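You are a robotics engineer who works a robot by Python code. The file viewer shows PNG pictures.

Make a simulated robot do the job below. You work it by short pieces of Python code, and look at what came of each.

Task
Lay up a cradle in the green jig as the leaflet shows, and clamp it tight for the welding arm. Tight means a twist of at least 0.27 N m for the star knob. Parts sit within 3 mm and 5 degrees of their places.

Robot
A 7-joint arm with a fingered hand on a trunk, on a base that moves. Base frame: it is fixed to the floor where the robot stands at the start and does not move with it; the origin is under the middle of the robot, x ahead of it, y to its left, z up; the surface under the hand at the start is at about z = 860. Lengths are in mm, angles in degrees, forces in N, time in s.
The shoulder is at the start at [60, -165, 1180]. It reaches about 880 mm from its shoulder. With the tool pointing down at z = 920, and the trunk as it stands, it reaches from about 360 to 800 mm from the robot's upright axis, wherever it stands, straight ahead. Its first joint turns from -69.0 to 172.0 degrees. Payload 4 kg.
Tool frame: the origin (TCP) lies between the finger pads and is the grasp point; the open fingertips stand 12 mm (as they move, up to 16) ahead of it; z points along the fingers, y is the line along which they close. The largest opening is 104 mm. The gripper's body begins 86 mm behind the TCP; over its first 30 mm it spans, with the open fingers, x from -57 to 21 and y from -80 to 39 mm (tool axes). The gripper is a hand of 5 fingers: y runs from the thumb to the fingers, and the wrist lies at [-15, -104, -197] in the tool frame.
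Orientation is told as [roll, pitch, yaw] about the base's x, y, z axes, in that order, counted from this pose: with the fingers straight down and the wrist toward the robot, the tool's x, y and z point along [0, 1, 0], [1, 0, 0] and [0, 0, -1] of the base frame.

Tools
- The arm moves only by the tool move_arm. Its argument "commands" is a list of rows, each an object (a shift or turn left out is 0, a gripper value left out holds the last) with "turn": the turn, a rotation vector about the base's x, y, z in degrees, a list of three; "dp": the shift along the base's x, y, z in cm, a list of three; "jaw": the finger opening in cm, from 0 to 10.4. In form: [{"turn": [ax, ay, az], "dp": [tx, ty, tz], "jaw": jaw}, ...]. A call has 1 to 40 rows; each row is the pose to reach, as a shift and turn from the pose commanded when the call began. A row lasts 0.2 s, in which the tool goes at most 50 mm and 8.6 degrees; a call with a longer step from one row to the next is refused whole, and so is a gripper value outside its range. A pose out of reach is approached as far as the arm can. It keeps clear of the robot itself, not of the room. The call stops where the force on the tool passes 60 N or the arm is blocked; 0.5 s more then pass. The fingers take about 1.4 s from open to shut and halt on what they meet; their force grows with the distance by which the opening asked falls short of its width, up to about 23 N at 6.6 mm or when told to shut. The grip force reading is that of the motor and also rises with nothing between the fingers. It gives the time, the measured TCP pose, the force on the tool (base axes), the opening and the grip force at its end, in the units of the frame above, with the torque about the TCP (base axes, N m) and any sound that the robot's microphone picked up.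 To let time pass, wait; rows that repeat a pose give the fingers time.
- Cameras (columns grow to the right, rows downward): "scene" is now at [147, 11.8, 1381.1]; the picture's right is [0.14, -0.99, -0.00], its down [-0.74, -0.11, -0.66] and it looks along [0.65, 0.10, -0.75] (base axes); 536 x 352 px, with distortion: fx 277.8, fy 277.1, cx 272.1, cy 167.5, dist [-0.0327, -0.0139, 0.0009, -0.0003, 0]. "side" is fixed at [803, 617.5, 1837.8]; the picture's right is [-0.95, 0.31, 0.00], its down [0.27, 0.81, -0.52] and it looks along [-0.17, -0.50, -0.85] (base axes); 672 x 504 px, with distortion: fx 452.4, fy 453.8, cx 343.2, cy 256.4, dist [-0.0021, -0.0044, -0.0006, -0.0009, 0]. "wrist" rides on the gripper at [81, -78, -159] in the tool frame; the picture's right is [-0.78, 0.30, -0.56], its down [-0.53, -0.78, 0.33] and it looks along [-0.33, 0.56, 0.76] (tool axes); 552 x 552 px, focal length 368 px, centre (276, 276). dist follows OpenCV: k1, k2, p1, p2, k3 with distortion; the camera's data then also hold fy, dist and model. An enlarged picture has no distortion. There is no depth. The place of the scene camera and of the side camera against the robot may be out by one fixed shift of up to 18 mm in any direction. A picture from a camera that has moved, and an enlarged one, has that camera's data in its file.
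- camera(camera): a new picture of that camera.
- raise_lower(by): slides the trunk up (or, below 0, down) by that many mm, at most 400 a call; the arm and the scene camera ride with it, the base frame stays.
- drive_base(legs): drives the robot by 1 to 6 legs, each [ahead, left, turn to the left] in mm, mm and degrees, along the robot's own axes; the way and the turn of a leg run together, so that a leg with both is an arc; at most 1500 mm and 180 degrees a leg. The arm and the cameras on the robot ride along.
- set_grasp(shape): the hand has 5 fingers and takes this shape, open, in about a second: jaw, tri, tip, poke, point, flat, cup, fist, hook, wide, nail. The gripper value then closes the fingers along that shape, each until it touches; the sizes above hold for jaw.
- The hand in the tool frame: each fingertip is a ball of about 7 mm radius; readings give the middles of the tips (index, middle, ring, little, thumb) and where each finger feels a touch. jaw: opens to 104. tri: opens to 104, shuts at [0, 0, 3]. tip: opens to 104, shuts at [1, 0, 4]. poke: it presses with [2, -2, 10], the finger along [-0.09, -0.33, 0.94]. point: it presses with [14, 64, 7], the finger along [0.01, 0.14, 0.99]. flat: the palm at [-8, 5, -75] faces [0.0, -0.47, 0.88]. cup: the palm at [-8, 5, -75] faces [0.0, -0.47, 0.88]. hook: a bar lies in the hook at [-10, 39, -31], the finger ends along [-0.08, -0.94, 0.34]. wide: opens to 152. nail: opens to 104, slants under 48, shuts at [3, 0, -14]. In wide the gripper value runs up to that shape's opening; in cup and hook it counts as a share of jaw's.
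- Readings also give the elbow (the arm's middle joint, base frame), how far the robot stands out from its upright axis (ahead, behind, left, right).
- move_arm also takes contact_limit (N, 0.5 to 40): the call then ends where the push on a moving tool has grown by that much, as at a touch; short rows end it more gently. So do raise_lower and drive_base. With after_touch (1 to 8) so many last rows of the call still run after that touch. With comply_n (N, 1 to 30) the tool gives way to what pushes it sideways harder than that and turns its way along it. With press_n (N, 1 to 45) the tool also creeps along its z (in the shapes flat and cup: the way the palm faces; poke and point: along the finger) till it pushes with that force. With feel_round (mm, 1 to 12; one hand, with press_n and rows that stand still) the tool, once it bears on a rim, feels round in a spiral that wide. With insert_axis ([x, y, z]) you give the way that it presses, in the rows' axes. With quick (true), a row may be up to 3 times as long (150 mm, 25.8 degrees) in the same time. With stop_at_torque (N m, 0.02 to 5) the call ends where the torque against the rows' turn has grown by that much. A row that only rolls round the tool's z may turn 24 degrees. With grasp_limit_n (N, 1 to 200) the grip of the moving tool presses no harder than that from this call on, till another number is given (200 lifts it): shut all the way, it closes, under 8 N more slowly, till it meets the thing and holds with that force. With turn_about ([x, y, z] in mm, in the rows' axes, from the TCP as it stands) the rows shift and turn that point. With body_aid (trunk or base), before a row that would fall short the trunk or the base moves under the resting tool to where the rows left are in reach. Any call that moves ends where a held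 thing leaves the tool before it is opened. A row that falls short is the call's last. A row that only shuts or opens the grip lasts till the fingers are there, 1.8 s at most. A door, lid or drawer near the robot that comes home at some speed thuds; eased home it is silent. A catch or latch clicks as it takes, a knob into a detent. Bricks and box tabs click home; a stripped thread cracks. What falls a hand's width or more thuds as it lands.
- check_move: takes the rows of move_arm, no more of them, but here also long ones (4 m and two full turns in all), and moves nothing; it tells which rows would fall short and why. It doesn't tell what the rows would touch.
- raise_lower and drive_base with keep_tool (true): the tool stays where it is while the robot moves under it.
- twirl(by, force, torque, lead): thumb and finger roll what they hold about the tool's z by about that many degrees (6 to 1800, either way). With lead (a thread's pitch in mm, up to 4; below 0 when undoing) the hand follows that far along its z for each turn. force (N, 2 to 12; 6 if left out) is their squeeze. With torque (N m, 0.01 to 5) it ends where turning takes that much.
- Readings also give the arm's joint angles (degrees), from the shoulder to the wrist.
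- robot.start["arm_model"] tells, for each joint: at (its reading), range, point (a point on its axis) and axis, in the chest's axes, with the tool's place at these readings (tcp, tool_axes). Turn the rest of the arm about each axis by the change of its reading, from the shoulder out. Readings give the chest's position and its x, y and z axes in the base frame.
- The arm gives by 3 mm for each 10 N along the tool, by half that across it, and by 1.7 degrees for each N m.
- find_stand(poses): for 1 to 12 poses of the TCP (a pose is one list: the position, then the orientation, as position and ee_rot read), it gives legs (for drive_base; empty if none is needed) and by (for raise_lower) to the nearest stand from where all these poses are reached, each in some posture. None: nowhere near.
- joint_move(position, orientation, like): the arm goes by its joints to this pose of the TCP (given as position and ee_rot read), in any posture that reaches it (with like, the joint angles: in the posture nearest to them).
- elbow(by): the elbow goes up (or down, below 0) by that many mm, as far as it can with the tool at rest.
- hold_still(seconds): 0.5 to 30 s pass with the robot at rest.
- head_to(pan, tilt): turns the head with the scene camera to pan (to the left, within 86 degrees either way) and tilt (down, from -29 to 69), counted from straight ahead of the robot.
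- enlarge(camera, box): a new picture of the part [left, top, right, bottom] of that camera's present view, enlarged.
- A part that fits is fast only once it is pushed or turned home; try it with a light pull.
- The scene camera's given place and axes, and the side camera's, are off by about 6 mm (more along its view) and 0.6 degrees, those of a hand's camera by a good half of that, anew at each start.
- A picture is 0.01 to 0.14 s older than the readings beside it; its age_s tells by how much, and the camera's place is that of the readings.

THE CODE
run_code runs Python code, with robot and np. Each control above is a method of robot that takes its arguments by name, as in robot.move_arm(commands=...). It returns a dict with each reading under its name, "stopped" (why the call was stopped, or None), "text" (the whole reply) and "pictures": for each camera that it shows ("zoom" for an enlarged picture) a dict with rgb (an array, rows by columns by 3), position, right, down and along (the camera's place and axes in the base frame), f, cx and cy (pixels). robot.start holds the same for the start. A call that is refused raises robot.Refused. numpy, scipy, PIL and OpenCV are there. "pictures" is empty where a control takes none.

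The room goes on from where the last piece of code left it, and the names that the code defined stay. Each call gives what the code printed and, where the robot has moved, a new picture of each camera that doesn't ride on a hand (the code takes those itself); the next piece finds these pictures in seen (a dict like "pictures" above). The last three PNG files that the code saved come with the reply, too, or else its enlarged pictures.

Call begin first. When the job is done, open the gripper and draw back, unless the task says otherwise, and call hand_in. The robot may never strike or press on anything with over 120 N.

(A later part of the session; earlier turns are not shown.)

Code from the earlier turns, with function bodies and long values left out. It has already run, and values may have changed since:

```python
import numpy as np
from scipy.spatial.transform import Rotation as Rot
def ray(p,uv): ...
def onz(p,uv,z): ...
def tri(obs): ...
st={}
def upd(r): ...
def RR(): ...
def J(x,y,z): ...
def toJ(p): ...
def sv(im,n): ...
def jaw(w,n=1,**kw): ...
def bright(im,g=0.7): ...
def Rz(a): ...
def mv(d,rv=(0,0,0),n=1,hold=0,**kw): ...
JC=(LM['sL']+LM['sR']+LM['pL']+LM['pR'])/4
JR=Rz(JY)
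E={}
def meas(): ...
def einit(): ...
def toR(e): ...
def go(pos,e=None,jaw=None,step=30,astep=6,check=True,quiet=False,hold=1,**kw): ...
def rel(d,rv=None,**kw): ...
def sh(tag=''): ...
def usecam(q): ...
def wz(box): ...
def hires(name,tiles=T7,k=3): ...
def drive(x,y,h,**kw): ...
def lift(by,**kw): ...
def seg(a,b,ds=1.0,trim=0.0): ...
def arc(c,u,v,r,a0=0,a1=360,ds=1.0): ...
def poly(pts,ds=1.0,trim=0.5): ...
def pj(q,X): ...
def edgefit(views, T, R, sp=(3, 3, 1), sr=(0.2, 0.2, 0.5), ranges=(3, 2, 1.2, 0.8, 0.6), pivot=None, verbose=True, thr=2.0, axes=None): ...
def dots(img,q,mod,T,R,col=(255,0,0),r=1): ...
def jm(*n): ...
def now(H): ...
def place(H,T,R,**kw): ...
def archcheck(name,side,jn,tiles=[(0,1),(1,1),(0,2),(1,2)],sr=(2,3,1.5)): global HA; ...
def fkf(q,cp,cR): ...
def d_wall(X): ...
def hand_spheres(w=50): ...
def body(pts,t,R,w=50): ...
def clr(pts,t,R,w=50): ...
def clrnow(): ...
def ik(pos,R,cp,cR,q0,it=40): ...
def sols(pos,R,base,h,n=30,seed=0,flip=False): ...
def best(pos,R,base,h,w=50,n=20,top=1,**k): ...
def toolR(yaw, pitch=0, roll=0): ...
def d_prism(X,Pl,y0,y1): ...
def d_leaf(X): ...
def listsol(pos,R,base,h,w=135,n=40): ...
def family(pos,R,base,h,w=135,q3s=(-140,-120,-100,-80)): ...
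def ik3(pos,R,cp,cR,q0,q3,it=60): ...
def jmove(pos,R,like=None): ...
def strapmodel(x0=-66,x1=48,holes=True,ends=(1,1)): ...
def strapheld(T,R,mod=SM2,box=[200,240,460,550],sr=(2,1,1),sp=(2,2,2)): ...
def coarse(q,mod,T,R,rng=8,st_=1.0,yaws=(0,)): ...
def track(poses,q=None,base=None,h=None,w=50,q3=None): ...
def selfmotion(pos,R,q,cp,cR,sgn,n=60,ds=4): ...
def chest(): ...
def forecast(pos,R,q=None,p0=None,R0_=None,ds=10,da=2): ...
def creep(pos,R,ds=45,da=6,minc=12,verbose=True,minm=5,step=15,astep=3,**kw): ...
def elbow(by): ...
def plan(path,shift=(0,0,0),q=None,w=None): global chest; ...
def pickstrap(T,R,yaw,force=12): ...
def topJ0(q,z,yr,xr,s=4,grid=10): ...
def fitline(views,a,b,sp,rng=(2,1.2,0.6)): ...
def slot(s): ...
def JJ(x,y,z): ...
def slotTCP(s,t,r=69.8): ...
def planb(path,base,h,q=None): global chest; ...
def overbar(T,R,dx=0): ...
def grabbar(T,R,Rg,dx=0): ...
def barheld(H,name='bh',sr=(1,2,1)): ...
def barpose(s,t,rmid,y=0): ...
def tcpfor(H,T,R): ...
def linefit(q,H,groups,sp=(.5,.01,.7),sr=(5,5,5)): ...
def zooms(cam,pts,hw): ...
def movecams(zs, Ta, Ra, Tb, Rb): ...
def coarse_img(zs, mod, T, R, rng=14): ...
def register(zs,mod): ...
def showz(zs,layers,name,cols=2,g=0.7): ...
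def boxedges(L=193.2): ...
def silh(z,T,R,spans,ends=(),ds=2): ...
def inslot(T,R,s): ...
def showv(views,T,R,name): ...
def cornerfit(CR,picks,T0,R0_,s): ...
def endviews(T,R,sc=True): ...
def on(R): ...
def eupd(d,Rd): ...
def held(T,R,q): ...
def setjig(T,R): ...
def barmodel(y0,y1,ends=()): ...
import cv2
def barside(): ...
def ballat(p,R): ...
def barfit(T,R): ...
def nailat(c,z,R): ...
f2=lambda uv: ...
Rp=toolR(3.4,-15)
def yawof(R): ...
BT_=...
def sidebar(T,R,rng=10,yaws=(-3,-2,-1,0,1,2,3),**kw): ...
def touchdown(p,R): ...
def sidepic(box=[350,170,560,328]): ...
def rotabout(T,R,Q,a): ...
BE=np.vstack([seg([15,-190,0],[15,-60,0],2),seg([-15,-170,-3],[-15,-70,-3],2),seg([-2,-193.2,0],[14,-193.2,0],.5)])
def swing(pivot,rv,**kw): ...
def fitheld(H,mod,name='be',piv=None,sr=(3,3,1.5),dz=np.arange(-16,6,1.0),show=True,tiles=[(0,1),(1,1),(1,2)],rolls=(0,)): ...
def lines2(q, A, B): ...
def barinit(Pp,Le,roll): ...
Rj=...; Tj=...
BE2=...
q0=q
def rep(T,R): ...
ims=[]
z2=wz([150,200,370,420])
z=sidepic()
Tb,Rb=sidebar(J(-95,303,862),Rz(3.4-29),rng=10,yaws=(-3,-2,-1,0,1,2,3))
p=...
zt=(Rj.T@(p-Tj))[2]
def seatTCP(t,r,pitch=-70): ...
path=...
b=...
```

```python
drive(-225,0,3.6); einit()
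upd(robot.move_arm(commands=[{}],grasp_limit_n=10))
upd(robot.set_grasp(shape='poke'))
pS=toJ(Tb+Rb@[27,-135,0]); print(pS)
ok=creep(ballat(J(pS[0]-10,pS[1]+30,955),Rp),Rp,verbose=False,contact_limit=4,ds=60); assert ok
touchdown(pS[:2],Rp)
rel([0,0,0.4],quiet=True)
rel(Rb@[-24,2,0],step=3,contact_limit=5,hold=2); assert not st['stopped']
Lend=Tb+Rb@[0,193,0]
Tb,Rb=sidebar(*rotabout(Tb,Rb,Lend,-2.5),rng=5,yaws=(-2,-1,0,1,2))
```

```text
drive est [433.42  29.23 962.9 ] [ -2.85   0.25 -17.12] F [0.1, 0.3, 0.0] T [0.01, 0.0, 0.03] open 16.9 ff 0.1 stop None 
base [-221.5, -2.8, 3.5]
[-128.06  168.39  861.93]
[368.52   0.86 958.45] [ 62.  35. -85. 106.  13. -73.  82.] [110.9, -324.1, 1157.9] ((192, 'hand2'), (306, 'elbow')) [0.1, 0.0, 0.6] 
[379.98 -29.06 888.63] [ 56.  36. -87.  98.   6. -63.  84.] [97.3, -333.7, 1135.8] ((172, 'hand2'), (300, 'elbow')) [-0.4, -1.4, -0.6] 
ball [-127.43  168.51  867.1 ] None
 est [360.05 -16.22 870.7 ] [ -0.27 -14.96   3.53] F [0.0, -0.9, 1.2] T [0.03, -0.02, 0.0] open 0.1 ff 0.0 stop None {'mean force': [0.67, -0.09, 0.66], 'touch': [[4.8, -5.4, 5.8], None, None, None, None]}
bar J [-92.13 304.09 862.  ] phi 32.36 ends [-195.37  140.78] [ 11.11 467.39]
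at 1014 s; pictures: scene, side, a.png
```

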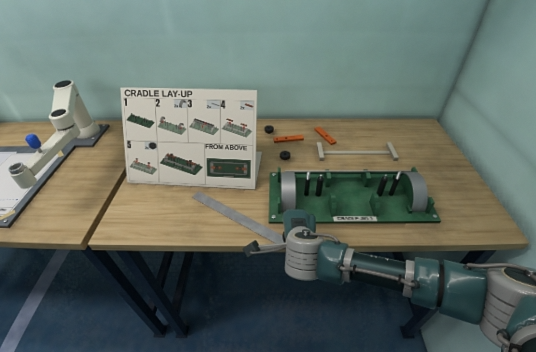

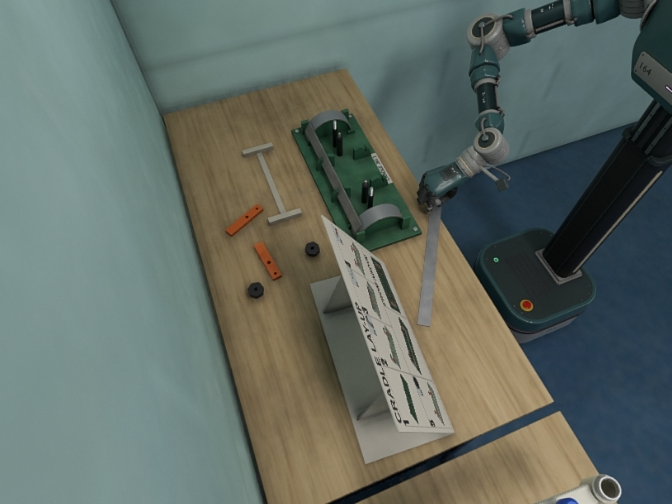

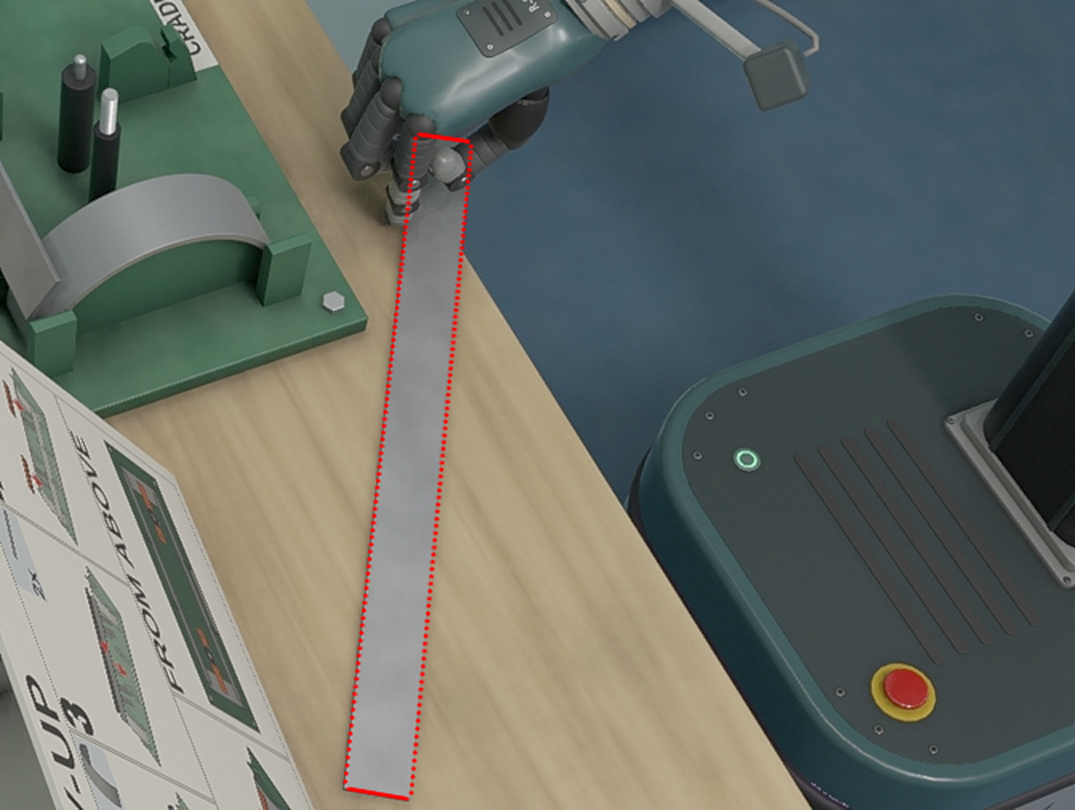

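```python
rel(Rb@[-25.5,2,0],step=3,contact_limit=5,hold=2); assert not st['stopped']
rel(Rb@[4,0,0],quiet=True); rel([0,0,50],step=10,quiet=True)
Lend=Tb+Rb@[0,193,0]
Tb,Rb=sidebar(*rotabout(Tb,Rb,Lend,-4.4),rng=5,yaws=(-2,-1,0,1,2))
Rg=toolR(yawof(Rb),-3)
g=Tb+Rb@[0,-175,0]
ok=creep([g[0],g[1],920],Rg,verbose=False,contact_limit=4); assert ok
upd(robot.set_grasp(shape='tri')); jaw(37,3,grasp_limit_n=10); print(st['fingertips'])
go([g[0],g[1],885],Rg,step=10,contact_limit=3); assert not st['stopped']
q=hires('be',tiles=[(0,1),(1,1),(1,2)])
Tb,Rb=edgefit([(q,BE)],Tb,Rb,sp=(2,2,.5),sr=(.01,.01,.3),ranges=(3,2,1,0.6),thr=1,pivot=g); print(toJ(Tb),yawof(Rb))
im=bright(q['rgb']); dots(im,q,BE,Tb,Rb); sv(im[400:1400,0:1200],'a.png')
```

```text
est [338.44  -2.02 870.5 ] [ -0.29 -14.97   3.54] F [0.4, -1.2, 0.8] T [-0.02, -0.01, 0.03] open 0.1 ff 0.1 stop None {'mean force': [0.58, -0.54, 0.5], 'touch': [[4.6, -6.7, 6.0], None, None, None, None]}
bar J [-105.47  312.88  862.  ] phi 37.03 ends [-221.67  158.52] [ 10.72 467.23]
[298.46 -27.83 919.97] [  51.   27.  -75.  106.   16. -106.  103.] [98.7, -283.4, 1097.9] ((250, 'hand2'), (350, 'elbow')) [-0.4, -1.0, 0.5] 
[[8.7, 25.7, 3.7], [-7.5, 25.2, 3.3], [-24.8, -6.9, -54.9], [-36.6, -8.3, -60.9], [0.1, -25.8, 3.6]]
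 est [298.2  -27.25 884.65] [  0.08  -2.98 -33.58] F [0.3, 0.1, 0.0] T [0.0, 0.0, -0.02] open 35.0 ff 0.0 stop None 
fit dx [-1.21, 0.43, -0.15, -0.0, 0.0, 0.28] n 147 / 147 med|e| 0.052 sd [0.23, 0.36, 0.31, 0.01, 0.01, 0.06]
[-107.17  312.85  861.85] -33.34895421700753
at 1029 s; pictures: scene, side, a.png
```

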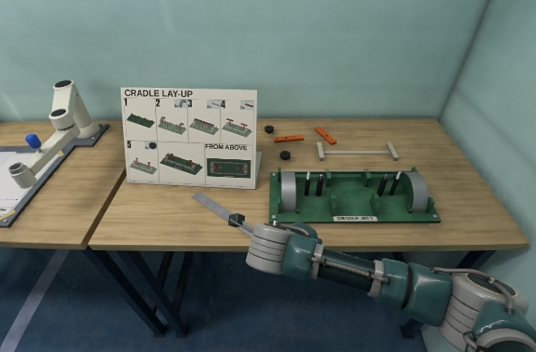

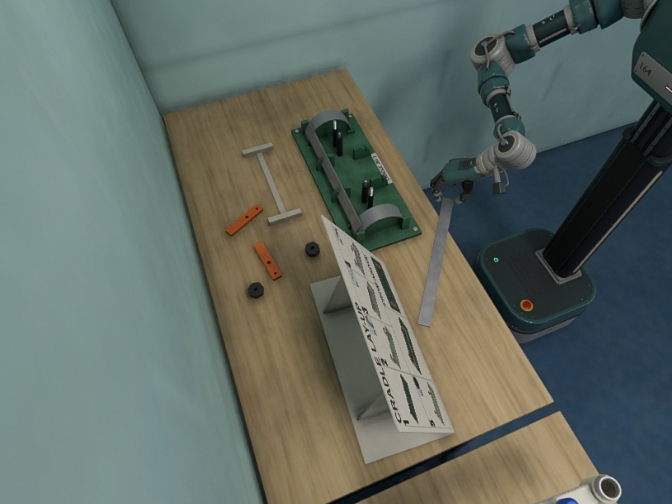

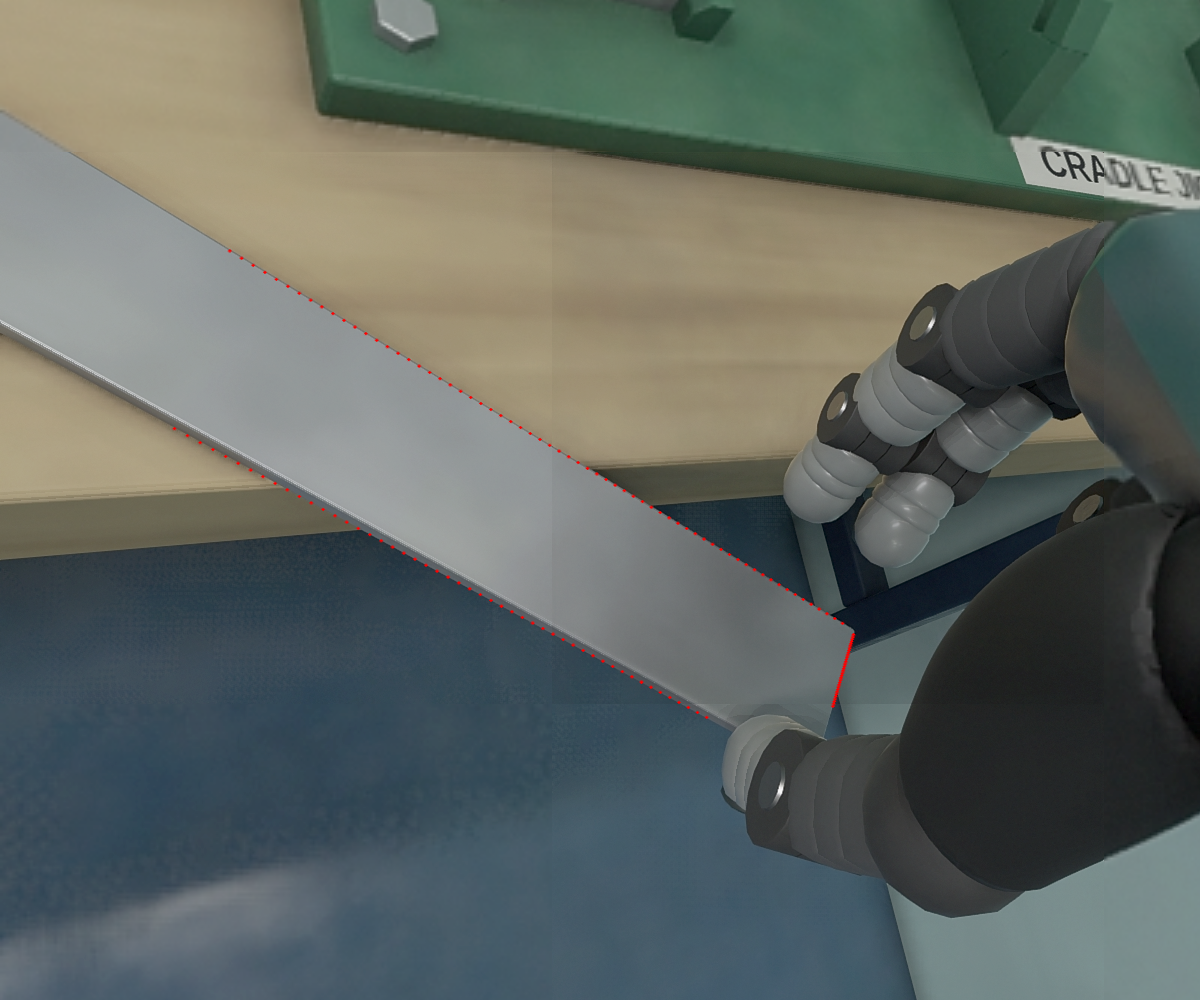

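```python
Rg=toolR(yawof(Rb),-3); g=Tb+Rb@[0.3,-175,0]
go([g[0],g[1],872],Rg,step=4,contact_limit=2.5); assert not st['stopped']
go([g[0],g[1],857.5],Rg,step=2,contact_limit=2.5); assert not st['stopped']
for w in (24,18,12,4):
    jaw(w,2,grasp_limit_n=10); sh()
print(st['fingertips'],st['joint angles'])
Lend=Tb+Rb@[0,193.2,-3.2]
swing(Lend,-2.5*Rb[:,0],step=3,astep=0.5,hold=3); print(st['fingertips'],st['joint angles'])
q=hires('be',tiles=[(0,1),(1,1),(1,2)]); sv(bright(q['rgb'])[200:1400,0:1200],'a.png')
```

```text
est [297.21 -27.98 871.74] [  0.07  -2.99 -33.42] F [0.6, 0.5, -0.6] T [0.01, 0.0, -0.04] open 35.0 ff 0.0 stop None 
 est [297.28 -28.26 857.57] [ -0.09  -3.02 -33.41] F [-0.3, 0.3, -0.5] T [-0.01, 0.0, -0.01] open 35.0 ff 0.1 stop None 
 est [297.28 -28.26 857.57] [ -0.09  -3.02 -33.41] F [-0.6, -0.7, -0.8] T [-0.01, -0.02, 0.03] open 22.3 ff 0.0 stop None {'mean force': [0.24, -0.1, -0.08], 'touch': [None, None, None, None, [0.5, -15.8, -3.1]]}
 est [297.28 -28.26 857.57] [ -0.09  -3.02 -33.41] F [0.1, -0.7, 0.2] T [0.0, 0.0, 0.0] open 16.7 ff 2.9 stop None {'mean force': [-0.15, 0.02, 0.03], 'touch': [[9.9, 16.6, -8.7], None, None, None, [0.8, -13.3, -11.2]]}
 est [297.28 -28.26 857.57] [ -0.09  -3.02 -33.41] F [-0.3, 0.1, 0.3] T [-0.01, 0.03, -0.07] open 14.3 ff 9.9 stop None {'mean force': [-0.12, 0.0, 0.17], 'touch': [[9.9, 17.0, -10.0], None, None, None, [-0.3, -13.0, -11.9]]}
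 est [297.28 -28.26 857.57] [ -0.09  -3.02 -33.41] F [0.1, -0.6, -0.6] T [-0.02, -0.03, -0.11] open 10.2 ff 9.8 stop None {'mean force': [0.16, -0.09, 0.04], 'touch': [[11.5, 16.6, -11.2], [-9.1, 15.6, -9.6], None, None, [-0.1, -12.1, -15.9]]}
[[8.9, 11.8, 3.9], [-9.6, 6.7, 2.2], [-25.4, -4.4, -65.3], [-37.0, -4.7, -69.7], [0.1, -9.5, 2.4]] [46.7, 25.9, -78.6, 98.9, 12.0, -98.9, 105.1]
 est [297.67 -27.74 873.82] [ -2.59  -2.91 -33.26] F [0.0, -0.3, -2.3] T [-0.03, -0.04, -0.08] open 10.6 ff 10.0 stop None {'mean force': [0.0, 0.01, -1.74], 'touch': [[12.1, 15.9, -10.3], [-7.5, 15.9, -9.6], None, None, [0.7, -13.1, -17.2]]}
[[9.9, 12.0, 3.6], [-9.6, 6.7, 2.2], [-25.4, -4.4, -65.3], [-37.0, -4.7, -69.7], [0.1, -9.5, 2.4]] [48.3, 24.9, -77.6, 99.3, 14.1, -102.4, 102.5]
at 1038 s; pictures: scene, side, a.png
```

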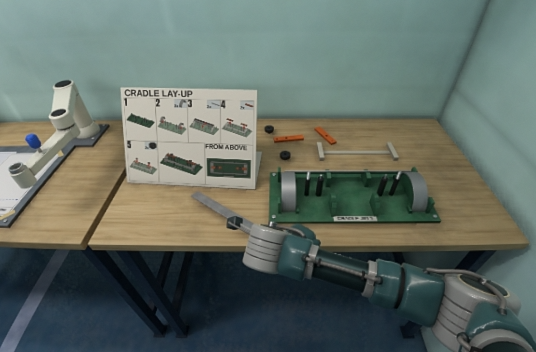

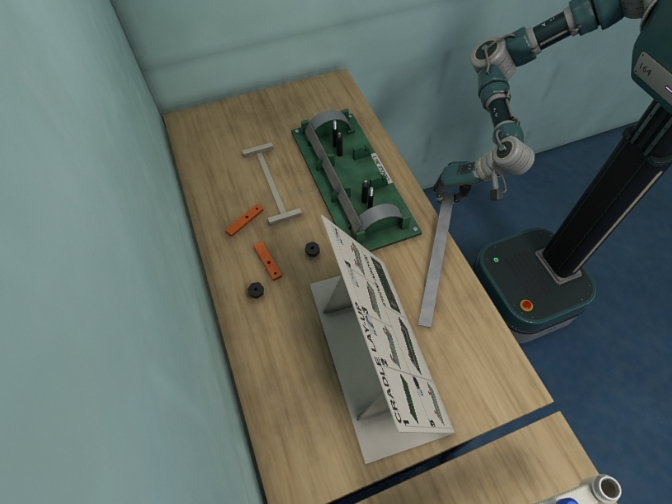

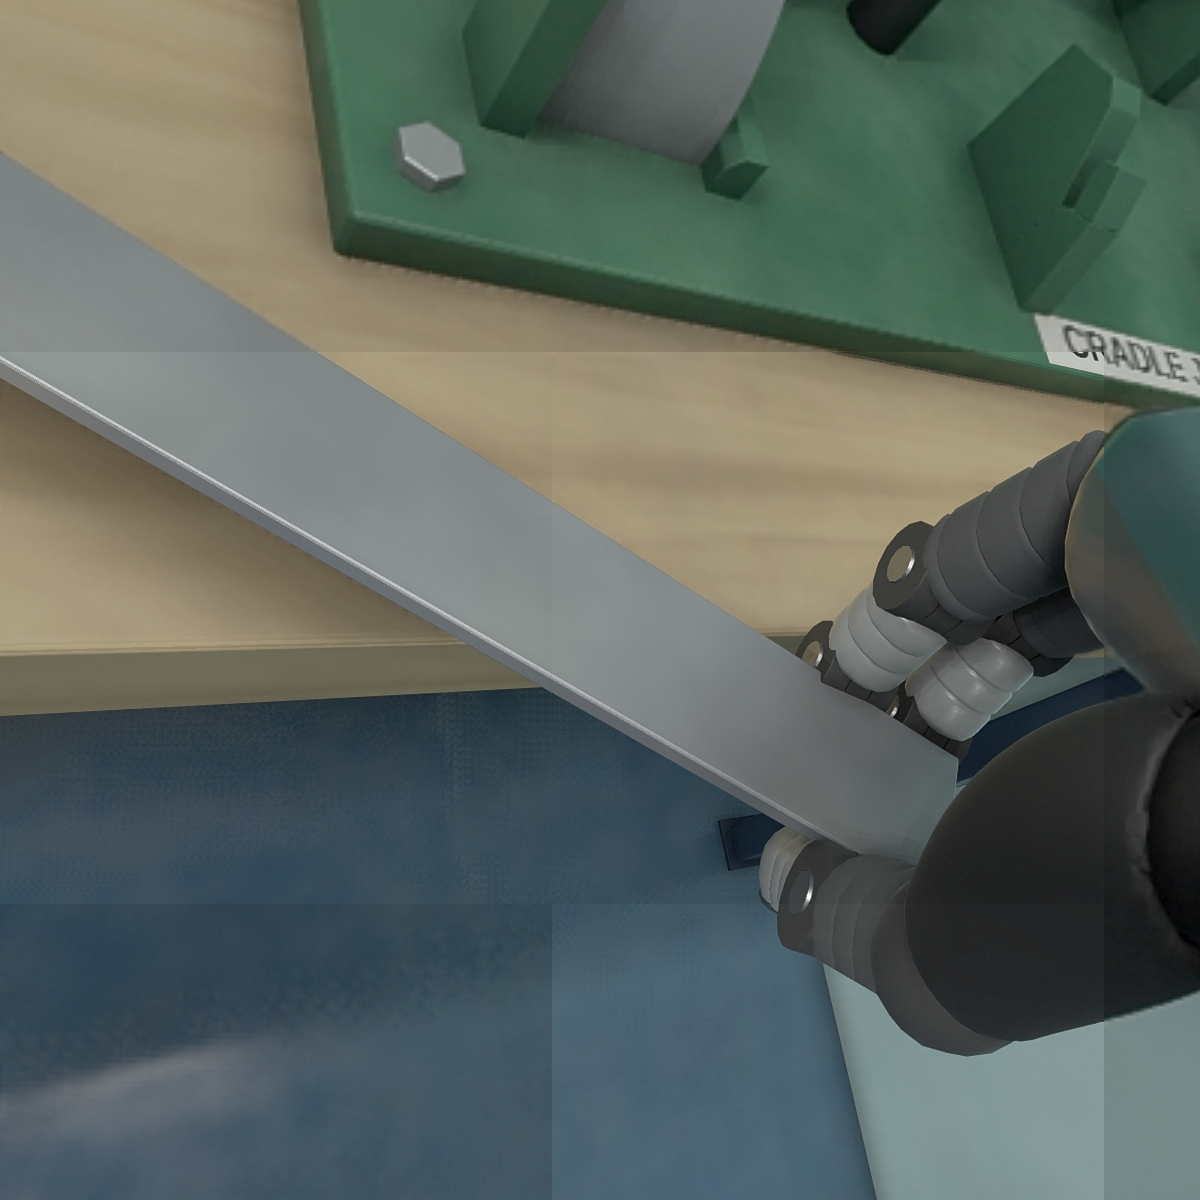

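```python
def fitend(q,z,Tg,Rg_):
    T,R=edgefit([(q,BE2b),(z,BT_)],Tg,Rg_,sp=(2,2,1),sr=(1.5,3,1),ranges=(3,2,1,0.6),thr=1); rep(T,R); return T,R
BE2b=np.vstack([seg([15,-160,0],[15,-40,0],2),seg([-15,-160,0],[-15,-50,0],2),seg([-15,-160,-3.3],[-15,-50,-3.3],2)])
z=sidepic()
T,R=barinit(E['p']+E['R']@[0.5,2.6,-16.8],Lend+[0,0,5.5],9)
T,R=fitend(q,z,T,R); HE=held(T,R,q)
Le=T+R@[0,193.2,0]; roll0,b0,ph0=Rot.from_matrix(JR.T@R).as_euler('yxz',degrees=True)
def endpose(phi,beta,roll=roll0):
    R=JR@Rot.from_euler('yxz',[roll,-beta,-phi],degrees=True).as_matrix(); return Le-R@[0,193.2,0],R
plan([tcpfor(HE,*endpose(*w)) for w in [(33,6),(29,10),(25,14),(17,14),(17,11)]])
for w in [(33,6),(29,10),(25,14)]:
    ok=creep(*tcpfor(HE,*endpose(*w)),ds=40,step=5,astep=1,contact_limit=3.5,verbose=False); assert ok
sh()
q=hires('be',tiles=[(0,1),(1,1),(0,0),(1,0)]); z=sidepic()
T,R=fitend(q,z,*now(HE)); HE=held(T,R,q)
Tj,Rj=edgefit([(q,jm('sL','PL','bFL')),(q,np.vstack([seg([-100,90,871.5],[-100,130,871.5],2),seg([-30,240,871.5],[80,240,871.5],2)]))],JC,JR,sp=(1.5,1.5,.5),sr=(.05,.05,.1),ranges=(2,1,0.6),thr=1); print(Tj)
POST=np.vstack([seg([-73.5,214,916],[-52,214,916],1),seg([-73.5,214,916],[-73.5,214,873],1),seg([-73.5,214,916],[-73.5,208.5,916],1)])
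im=bright(q['rgb']); dots(im,q,BE2b,T,R); dots(im,q,np.vstack([jm('sL','PL','bFL'),POST]),Tj,Rj,(0,255,255)); sv(im[0:1300,0:1200],'a.png')
```

```text
fit dx [1.51, 1.47, -1.82, -0.29, 1.01, -0.03] n 411 / 412 med|e| 0.058 sd [0.03, 0.07, 0.09, 0.03, 0.16, 0.01]
[396.68 119.17 876.22] [-103.74  313.62  875.56] [ 10.02  -4.3  -36.34] ends [-217.92  158.44  890.06] [ 10.43 468.8  861.06]
   [316. -39. 885.] [ 51.  26. -77.  98.  16. -99.  97.] (14, 6) clr 224 elbow z 1089
   [340. -49. 910.] [ 55.  27. -77.  96.  19. -99.  89.] (16, 6) clr 217 elbow z 1102
   [365. -55. 936.] [ 60.  26. -77.  93.  22. -99.  82.] (16, 6) clr 209 elbow z 1122
   [413. -71. 936.] [ 62.  27. -77.  86.  24. -87.  72.] (18, 6) clr 188 elbow z 1139
   [412. -74. 917.] [ 60.  29. -77.  86.  23. -82.  74.] (30, 6) clr 188 elbow z 1141
[316.73 -38.74 884.73] [  51.   26.  -78.   98.   16. -100.   98.] [101.2, -278.7, 1096.5] ((225, 'hand2'), (352, 'elbow')) [-0.2, -1.2, -1.2] 
[340.04 -48.84 910.58] [  55.   27.  -77.   96.   20. -100.   90.] [113.5, -280.3, 1118.7] ((219, 'hand2'), (350, 'elbow')) [-0.4, 0.6, -1.3] 
[365.18 -54.92 935.82] [ 60.  26. -78.  93.  22. -99.  82.] [127.5, -275.8, 1139.4] ((211, 'hand2'), (355, 'elbow')) [-0.3, 0.2, -1.8] 
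 est [365.18 -54.92 935.82] [-12.33  -2.93 -21.42] F [-0.3, 0.2, -1.8] T [-0.03, -0.04, -0.01] open 9.9 ff 10.3 stop None {'touch': [[9.8, 15.1, -11.3], [-7.8, 14.7, -10.5], None, None, [1.2, -13.6, -15.5]]}
fit dx [-1.65, -0.04, 0.79, 0.34, -0.35, 0.19] n 411 / 412 med|e| 0.089 sd [0.03, 0.06, 0.11, 0.05, 0.17, 0.01]
[431.29 107.34 909.3 ] [-69.89 299.78 908.64] [  9.68 -13.66 -24.88] ends [-148.87  129.47  954.26] [  9.1  470.09 863.01]
fit dx [-2.72, 2.33, 2.47, 0.02, -0.04, 0.08] n 150 / 212 med|e| 0.059 sd [0.69, 0.61, 0.13, 0.04, 0.04, 0.05]
[ 515.6  -186.15    3.27]
at 1044 s; pictures: scene, side, a.png
```

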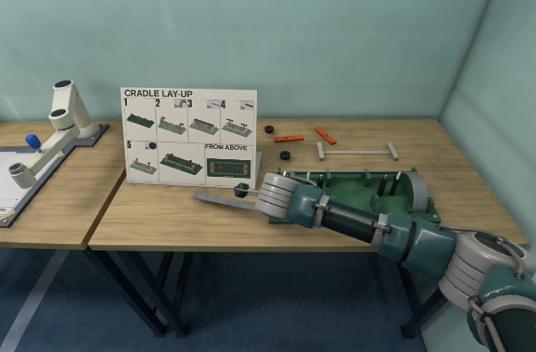

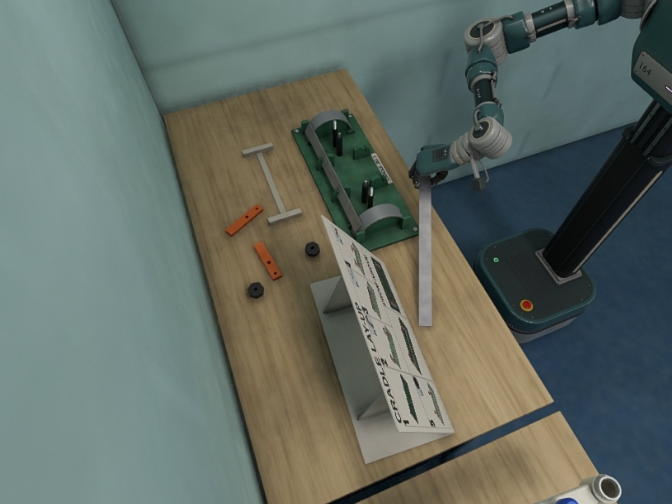

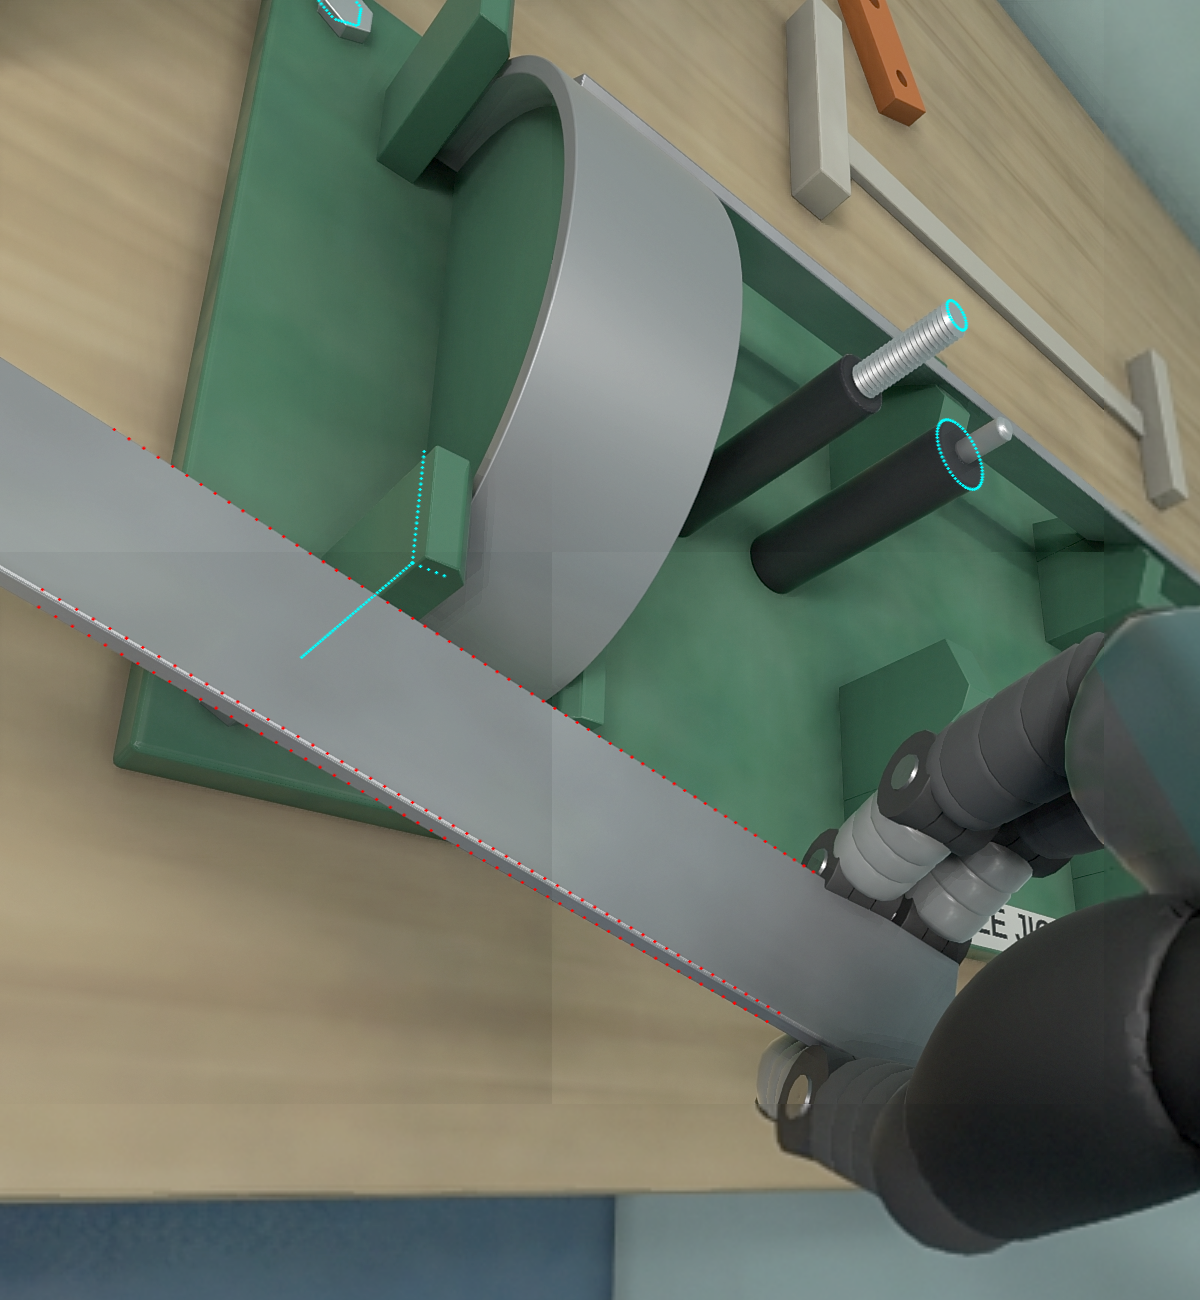

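```python
for ua,ub in [((298,672),(424,559)),((319,562),(436,446)),((872,387),(957,315)),((918,523),(960,454))]:
    X,e=tri([(q0,ua),(q,ub)]); print(toJ(X),e)
Tj,Rj=edgefit([(q,jm('sL','PL')),(q,np.vstack([seg([-100,170,871.5],[-100,235,871.5],2),seg([-30,240,871.5],[80,240,871.5],2)]))],JC,JR,sp=(2,2,1),sr=(.05,.05,.1),ranges=(3,2,1,0.6),thr=1); print(Tj)
for u,(x,y) in [((424,559),(-73.5,214)),((436,446),(-52,214))]:
    o,v=ray(q,u); P0=Tj+Rj@[x,y,0]; t=((P0-o)[:2]@v[:2])/(v[:2]@v[:2]); p=o+v*t; print('post top',Rj.T@(p-Tj))
```

```text
[-76.35 214.21 919.13] [0.3, 0.3]
[-55.29 214.75 920.44] [0.2, 0.2]
[ -2.83 129.15 968.11] [0.2, 0.2]
[ -3.39  93.98 941.97] [0.0, 0.0]
fit dx [-1.8, 2.26, 2.22, 0.02, -0.02, -0.02] n 151 / 176 med|e| 0.076 sd [0.78, 0.69, 0.14, 0.04, 0.05, 0.05]
[ 516.53 -186.17    3.02]
post top [-74.16 212.45 917.27]
post top [-52.45 212.53 917.57]
at 1044 s; pictures: none, as the robot has not moved
```

```python
Le=T+R@[0,193.2,0]; roll0=9.7
pp=Tj+Rj@[-68,213,0]; dv=JR.T@(Le-pp); phT=np.degrees(np.arctan2(dv[0],dv[1])); print(phT,np.hypot(dv[0],dv[1]))
for w in [(24.8,15.5),(phT,15.5)]:
    ok=creep(*tcpfor(HE,*endpose(*w,roll=roll0)),ds=30,step=4,astep=0.8,contact_limit=3,verbose=False); assert ok
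z=sidepic(); q=hires('be',tiles=[(0,1),(1,1),(0,0),(1,0)]); im1=bright(q['rgb'])[200:1200,0:1100]
for beta in (14.2,13.4,12.8,12.2):
    go(*tcpfor(HE,*endpose(phT,beta,roll=roll0)),step=2,astep=0.4,contact_limit=2.5,hold=4)
    if st['stopped'] or st.get('mean force',[0,0,-2])[2]>-0.7: break
print(beta)
q=hires('be',tiles=[(0,1),(1,1),(0,0),(1,0)]); sv(np.hstack([im1,bright(q['rgb'])[200:1200,0:1100]]),'a.png')
```

```text
17.189380719263383 266.7265680399808
[366.78 -52.94 947.49] [  61.   25.  -78.   93.   23. -101.   80.] [135.1, -268.9, 1145.6] ((211, 'hand2'), (361, 'elbow')) [0.3, 0.2, -2.4] 
[411.69 -67.75 947.38] [ 63.  26. -77.  87.  24. -90.  71.] [135.2, -279.8, 1153.6] ((191, 'hand2'), (352, 'elbow')) [0.0, -1.4, -1.4] 
 est [411.61 -69.29 939.11] [-12.89  -2.95 -13.66] F [0.6, 0.3, -1.4] T [-0.04, 0.01, -0.02] open 9.9 ff 10.0 stop None {'mean force': [0.22, -0.04, -1.48], 'touch': [[9.8, 14.7, -10.0], [-7.7, 14.2, -10.8], None, None, [1.1, -14.1, -15.6]]}
 est [411.36 -69.97 934.22] [-12.2   -2.89 -13.71] F [0.1, 0.7, -2.3] T [-0.03, -0.04, 0.0] open 10.6 ff 9.5 stop None {'mean force': [0.35, 0.08, -1.65], 'touch': [[10.1, 14.8, -11.6], [-8.3, 16.6, -10.6], None, None, [0.1, -14.0, -15.8]]}
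 est [410.97 -70.98 930.44] [-11.4   -2.93 -13.82] F [0.1, -0.2, -1.5] T [-0.04, -0.06, -0.02] open 10.6 ff 10.4 stop None {'mean force': [0.14, 0.24, -1.59], 'touch': [[10.1, 15.2, -10.9], [-8.6, 16.2, -11.0], None, None, [0.0, -13.8, -15.7]]}
 est [411.35 -71.68 926.53] [-10.81  -2.85 -13.88] F [0.1, -0.1, -1.0] T [-0.02, -0.03, -0.04] open 9.9 ff 9.9 stop None {'mean force': [0.21, 0.25, -0.68], 'touch': [[10.0, 15.8, -13.0], [-7.8, 15.7, -13.2], None, None, [0.7, -14.3, -17.1]]}
12.2
at 1054 s; pictures: scene, side
```

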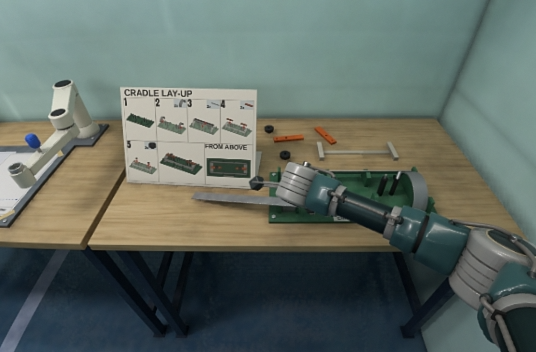

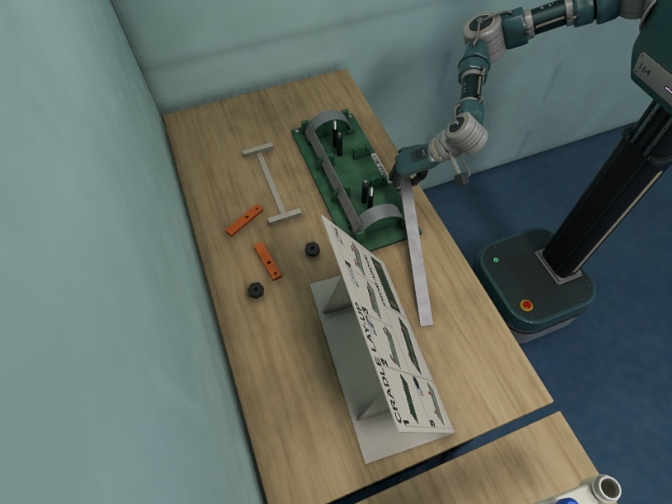

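```python
rel(E['R']@[0,1.5,1.0],quiet=True)
for w in (14,20,28,36):
    jaw(w,2); sh()
q=hires('be',tiles=[(0,1),(1,1),(0,0),(1,0)]); sv(np.hstack([im1,bright(q['rgb'])[200:1200,0:1100]])[::1,::1].copy(),'x.png')
im=cv2.resize(np.hstack([im1,bright(q['rgb'])[200:1200,0:1100]]),None,fx=0.7,fy=0.7,interpolation=cv2.INTER_AREA); sv(im,'a.png')
z=sidepic(); sv(bright(cv2.resize(z['rgb'],None,fx=1.6,fy=1.6,interpolation=cv2.INTER_CUBIC)),'b.png')
```

```text
est [412.78 -72.25 925.52] [-10.78  -2.84 -13.93] F [0.3, -0.5, -0.6] T [0.02, 0.01, -0.01] open 14.5 ff 0.1 stop None {'mean force': [-0.14, -0.36, -0.71], 'touch': [[10.6, 16.2, -13.0], None, None, None, [0.4, -14.0, -15.9]]}
 est [412.78 -72.25 925.52] [-10.78  -2.84 -13.93] F [0.4, -0.1, 0.4] T [-0.02, 0.01, 0.01] open 17.8 ff 0.0 stop None {'mean force': [-0.11, -0.09, -0.37]}
 est [412.78 -72.25 925.52] [-10.78  -2.84 -13.93] F [-0.2, -0.3, -0.3] T [0.01, -0.03, 0.0] open 27.2 ff 0.1 stop None {'mean force': [0.01, -0.15, -0.11]}
 est [412.78 -72.25 925.52] [-10.78  -2.84 -13.93] F [-0.4, 0.0, -0.3] T [0.03, -0.03, 0.01] open 34.4 ff 0.1 stop None {'mean force': [-0.02, -0.09, -0.15]}
at 1059 s; pictures: scene, side, a.png, b.png
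```

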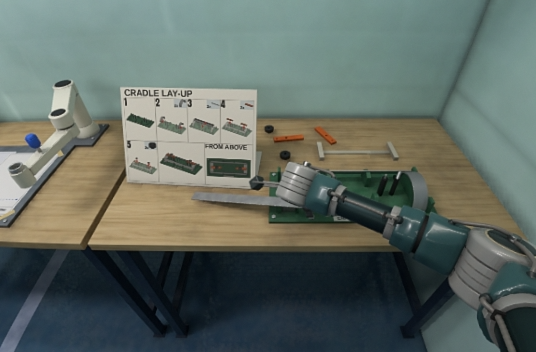

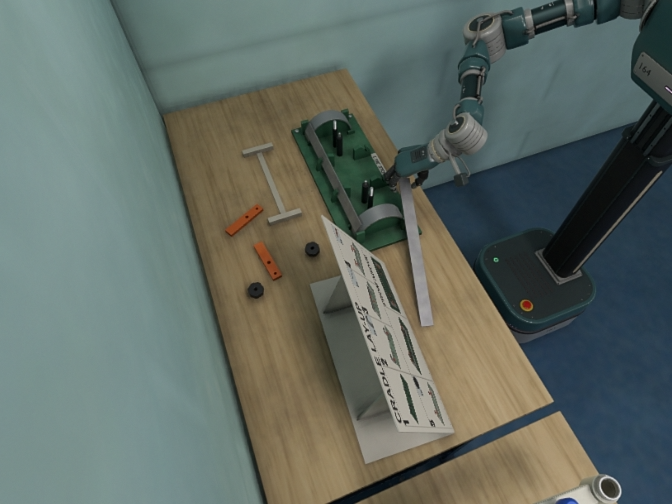

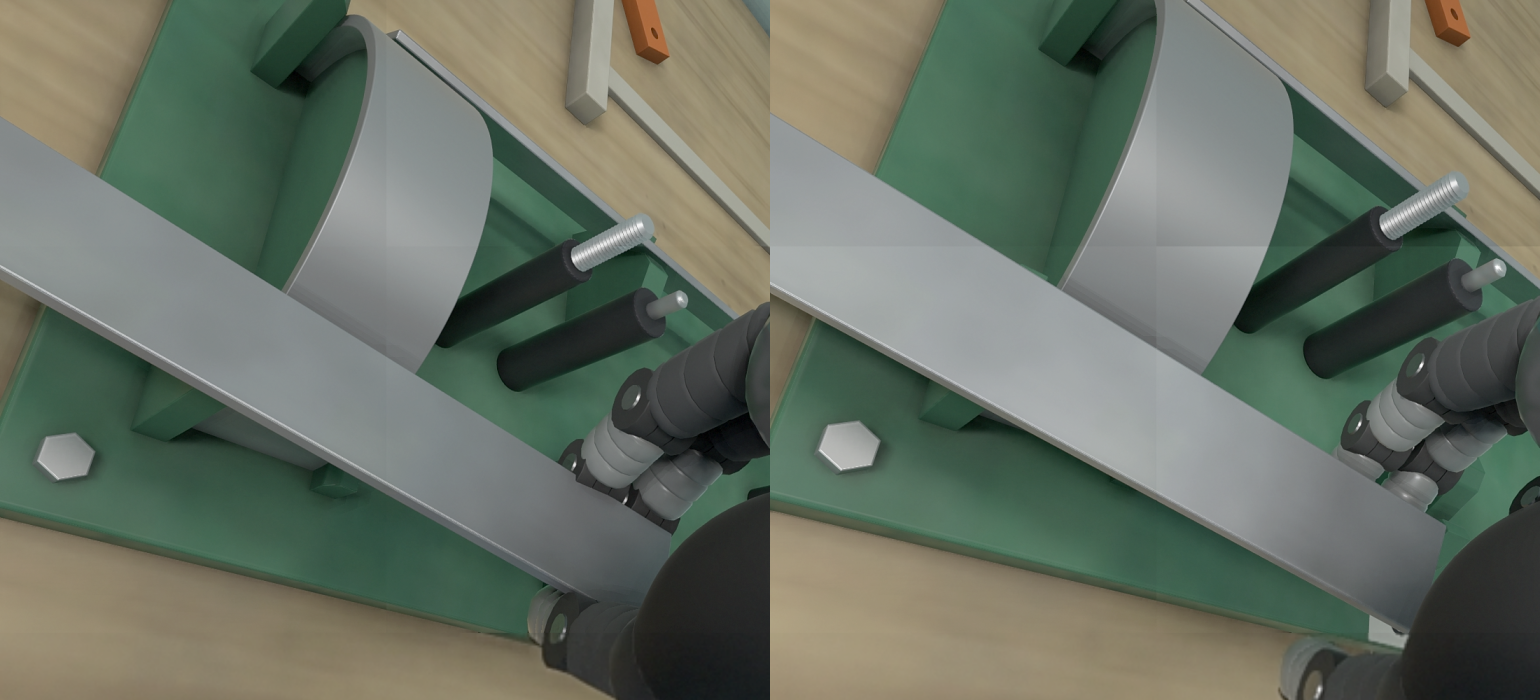

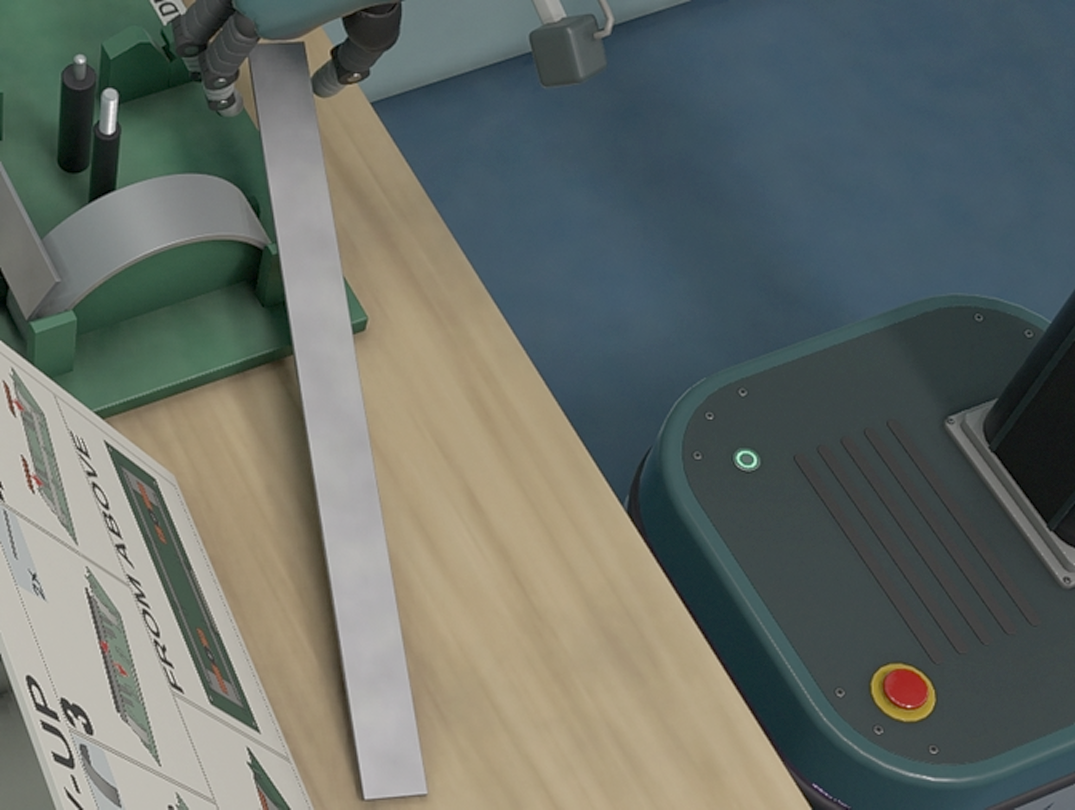

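```python
jaw(44,2)
rel(E['R']@[0,0,-45],step=5,contact_limit=2.5,hold=3); assert not st['stopped']
q=hires('be',tiles=[(0,1),(1,1),(0,0),(1,2)]); z=sidepic([345,150,575,323])
T,R=endpose(phT,12.0,roll=3); T=T-[0,0,1.5]
T,R=edgefit([(q,BE2),(z,BT_)],T,R,sp=(2,2,.3),sr=(1,3,1),ranges=(3,2,1,0.6),thr=1,pivot=T+R@[0,193.2,0]); rep(T,R)
im=bright(q['rgb']); dots(im,q,BE2,T,R); sv(im[200:1400,0:1200],'a.png')
im=bright(z['rgb']); dots(im,z,BT_,T,R,r=0.7); sv(cv2.resize(im,None,fx=1.6,fy=1.6,interpolation=cv2.INTER_CUBIC),'b.png')
Tb,Rb=T,R
```

```text
est [412.31 -63.59 969.51] [-10.76  -2.83 -13.92] F [0.0, 1.1, -0.3] T [0.0, 0.02, -0.03] open 43.0 ff 0.1 stop None {'mean force': [0.27, 0.35, -0.02]}
fit dx [-3.15, 8.05, -0.05, 0.13, 0.25, 1.11] n 391 / 515 med|e| 0.137 sd [0.99, 1.21, 0.29, 0.07, 0.06, 0.02]
[453.9   99.35 903.8 ] [-47.78 290.49 903.14] [  3.48 -11.81 -16.06] ends [-100.1   108.76  942.68] [  4.54 472.21 863.6 ]
at 1062 s; pictures: scene, side, a.png, b.png
```

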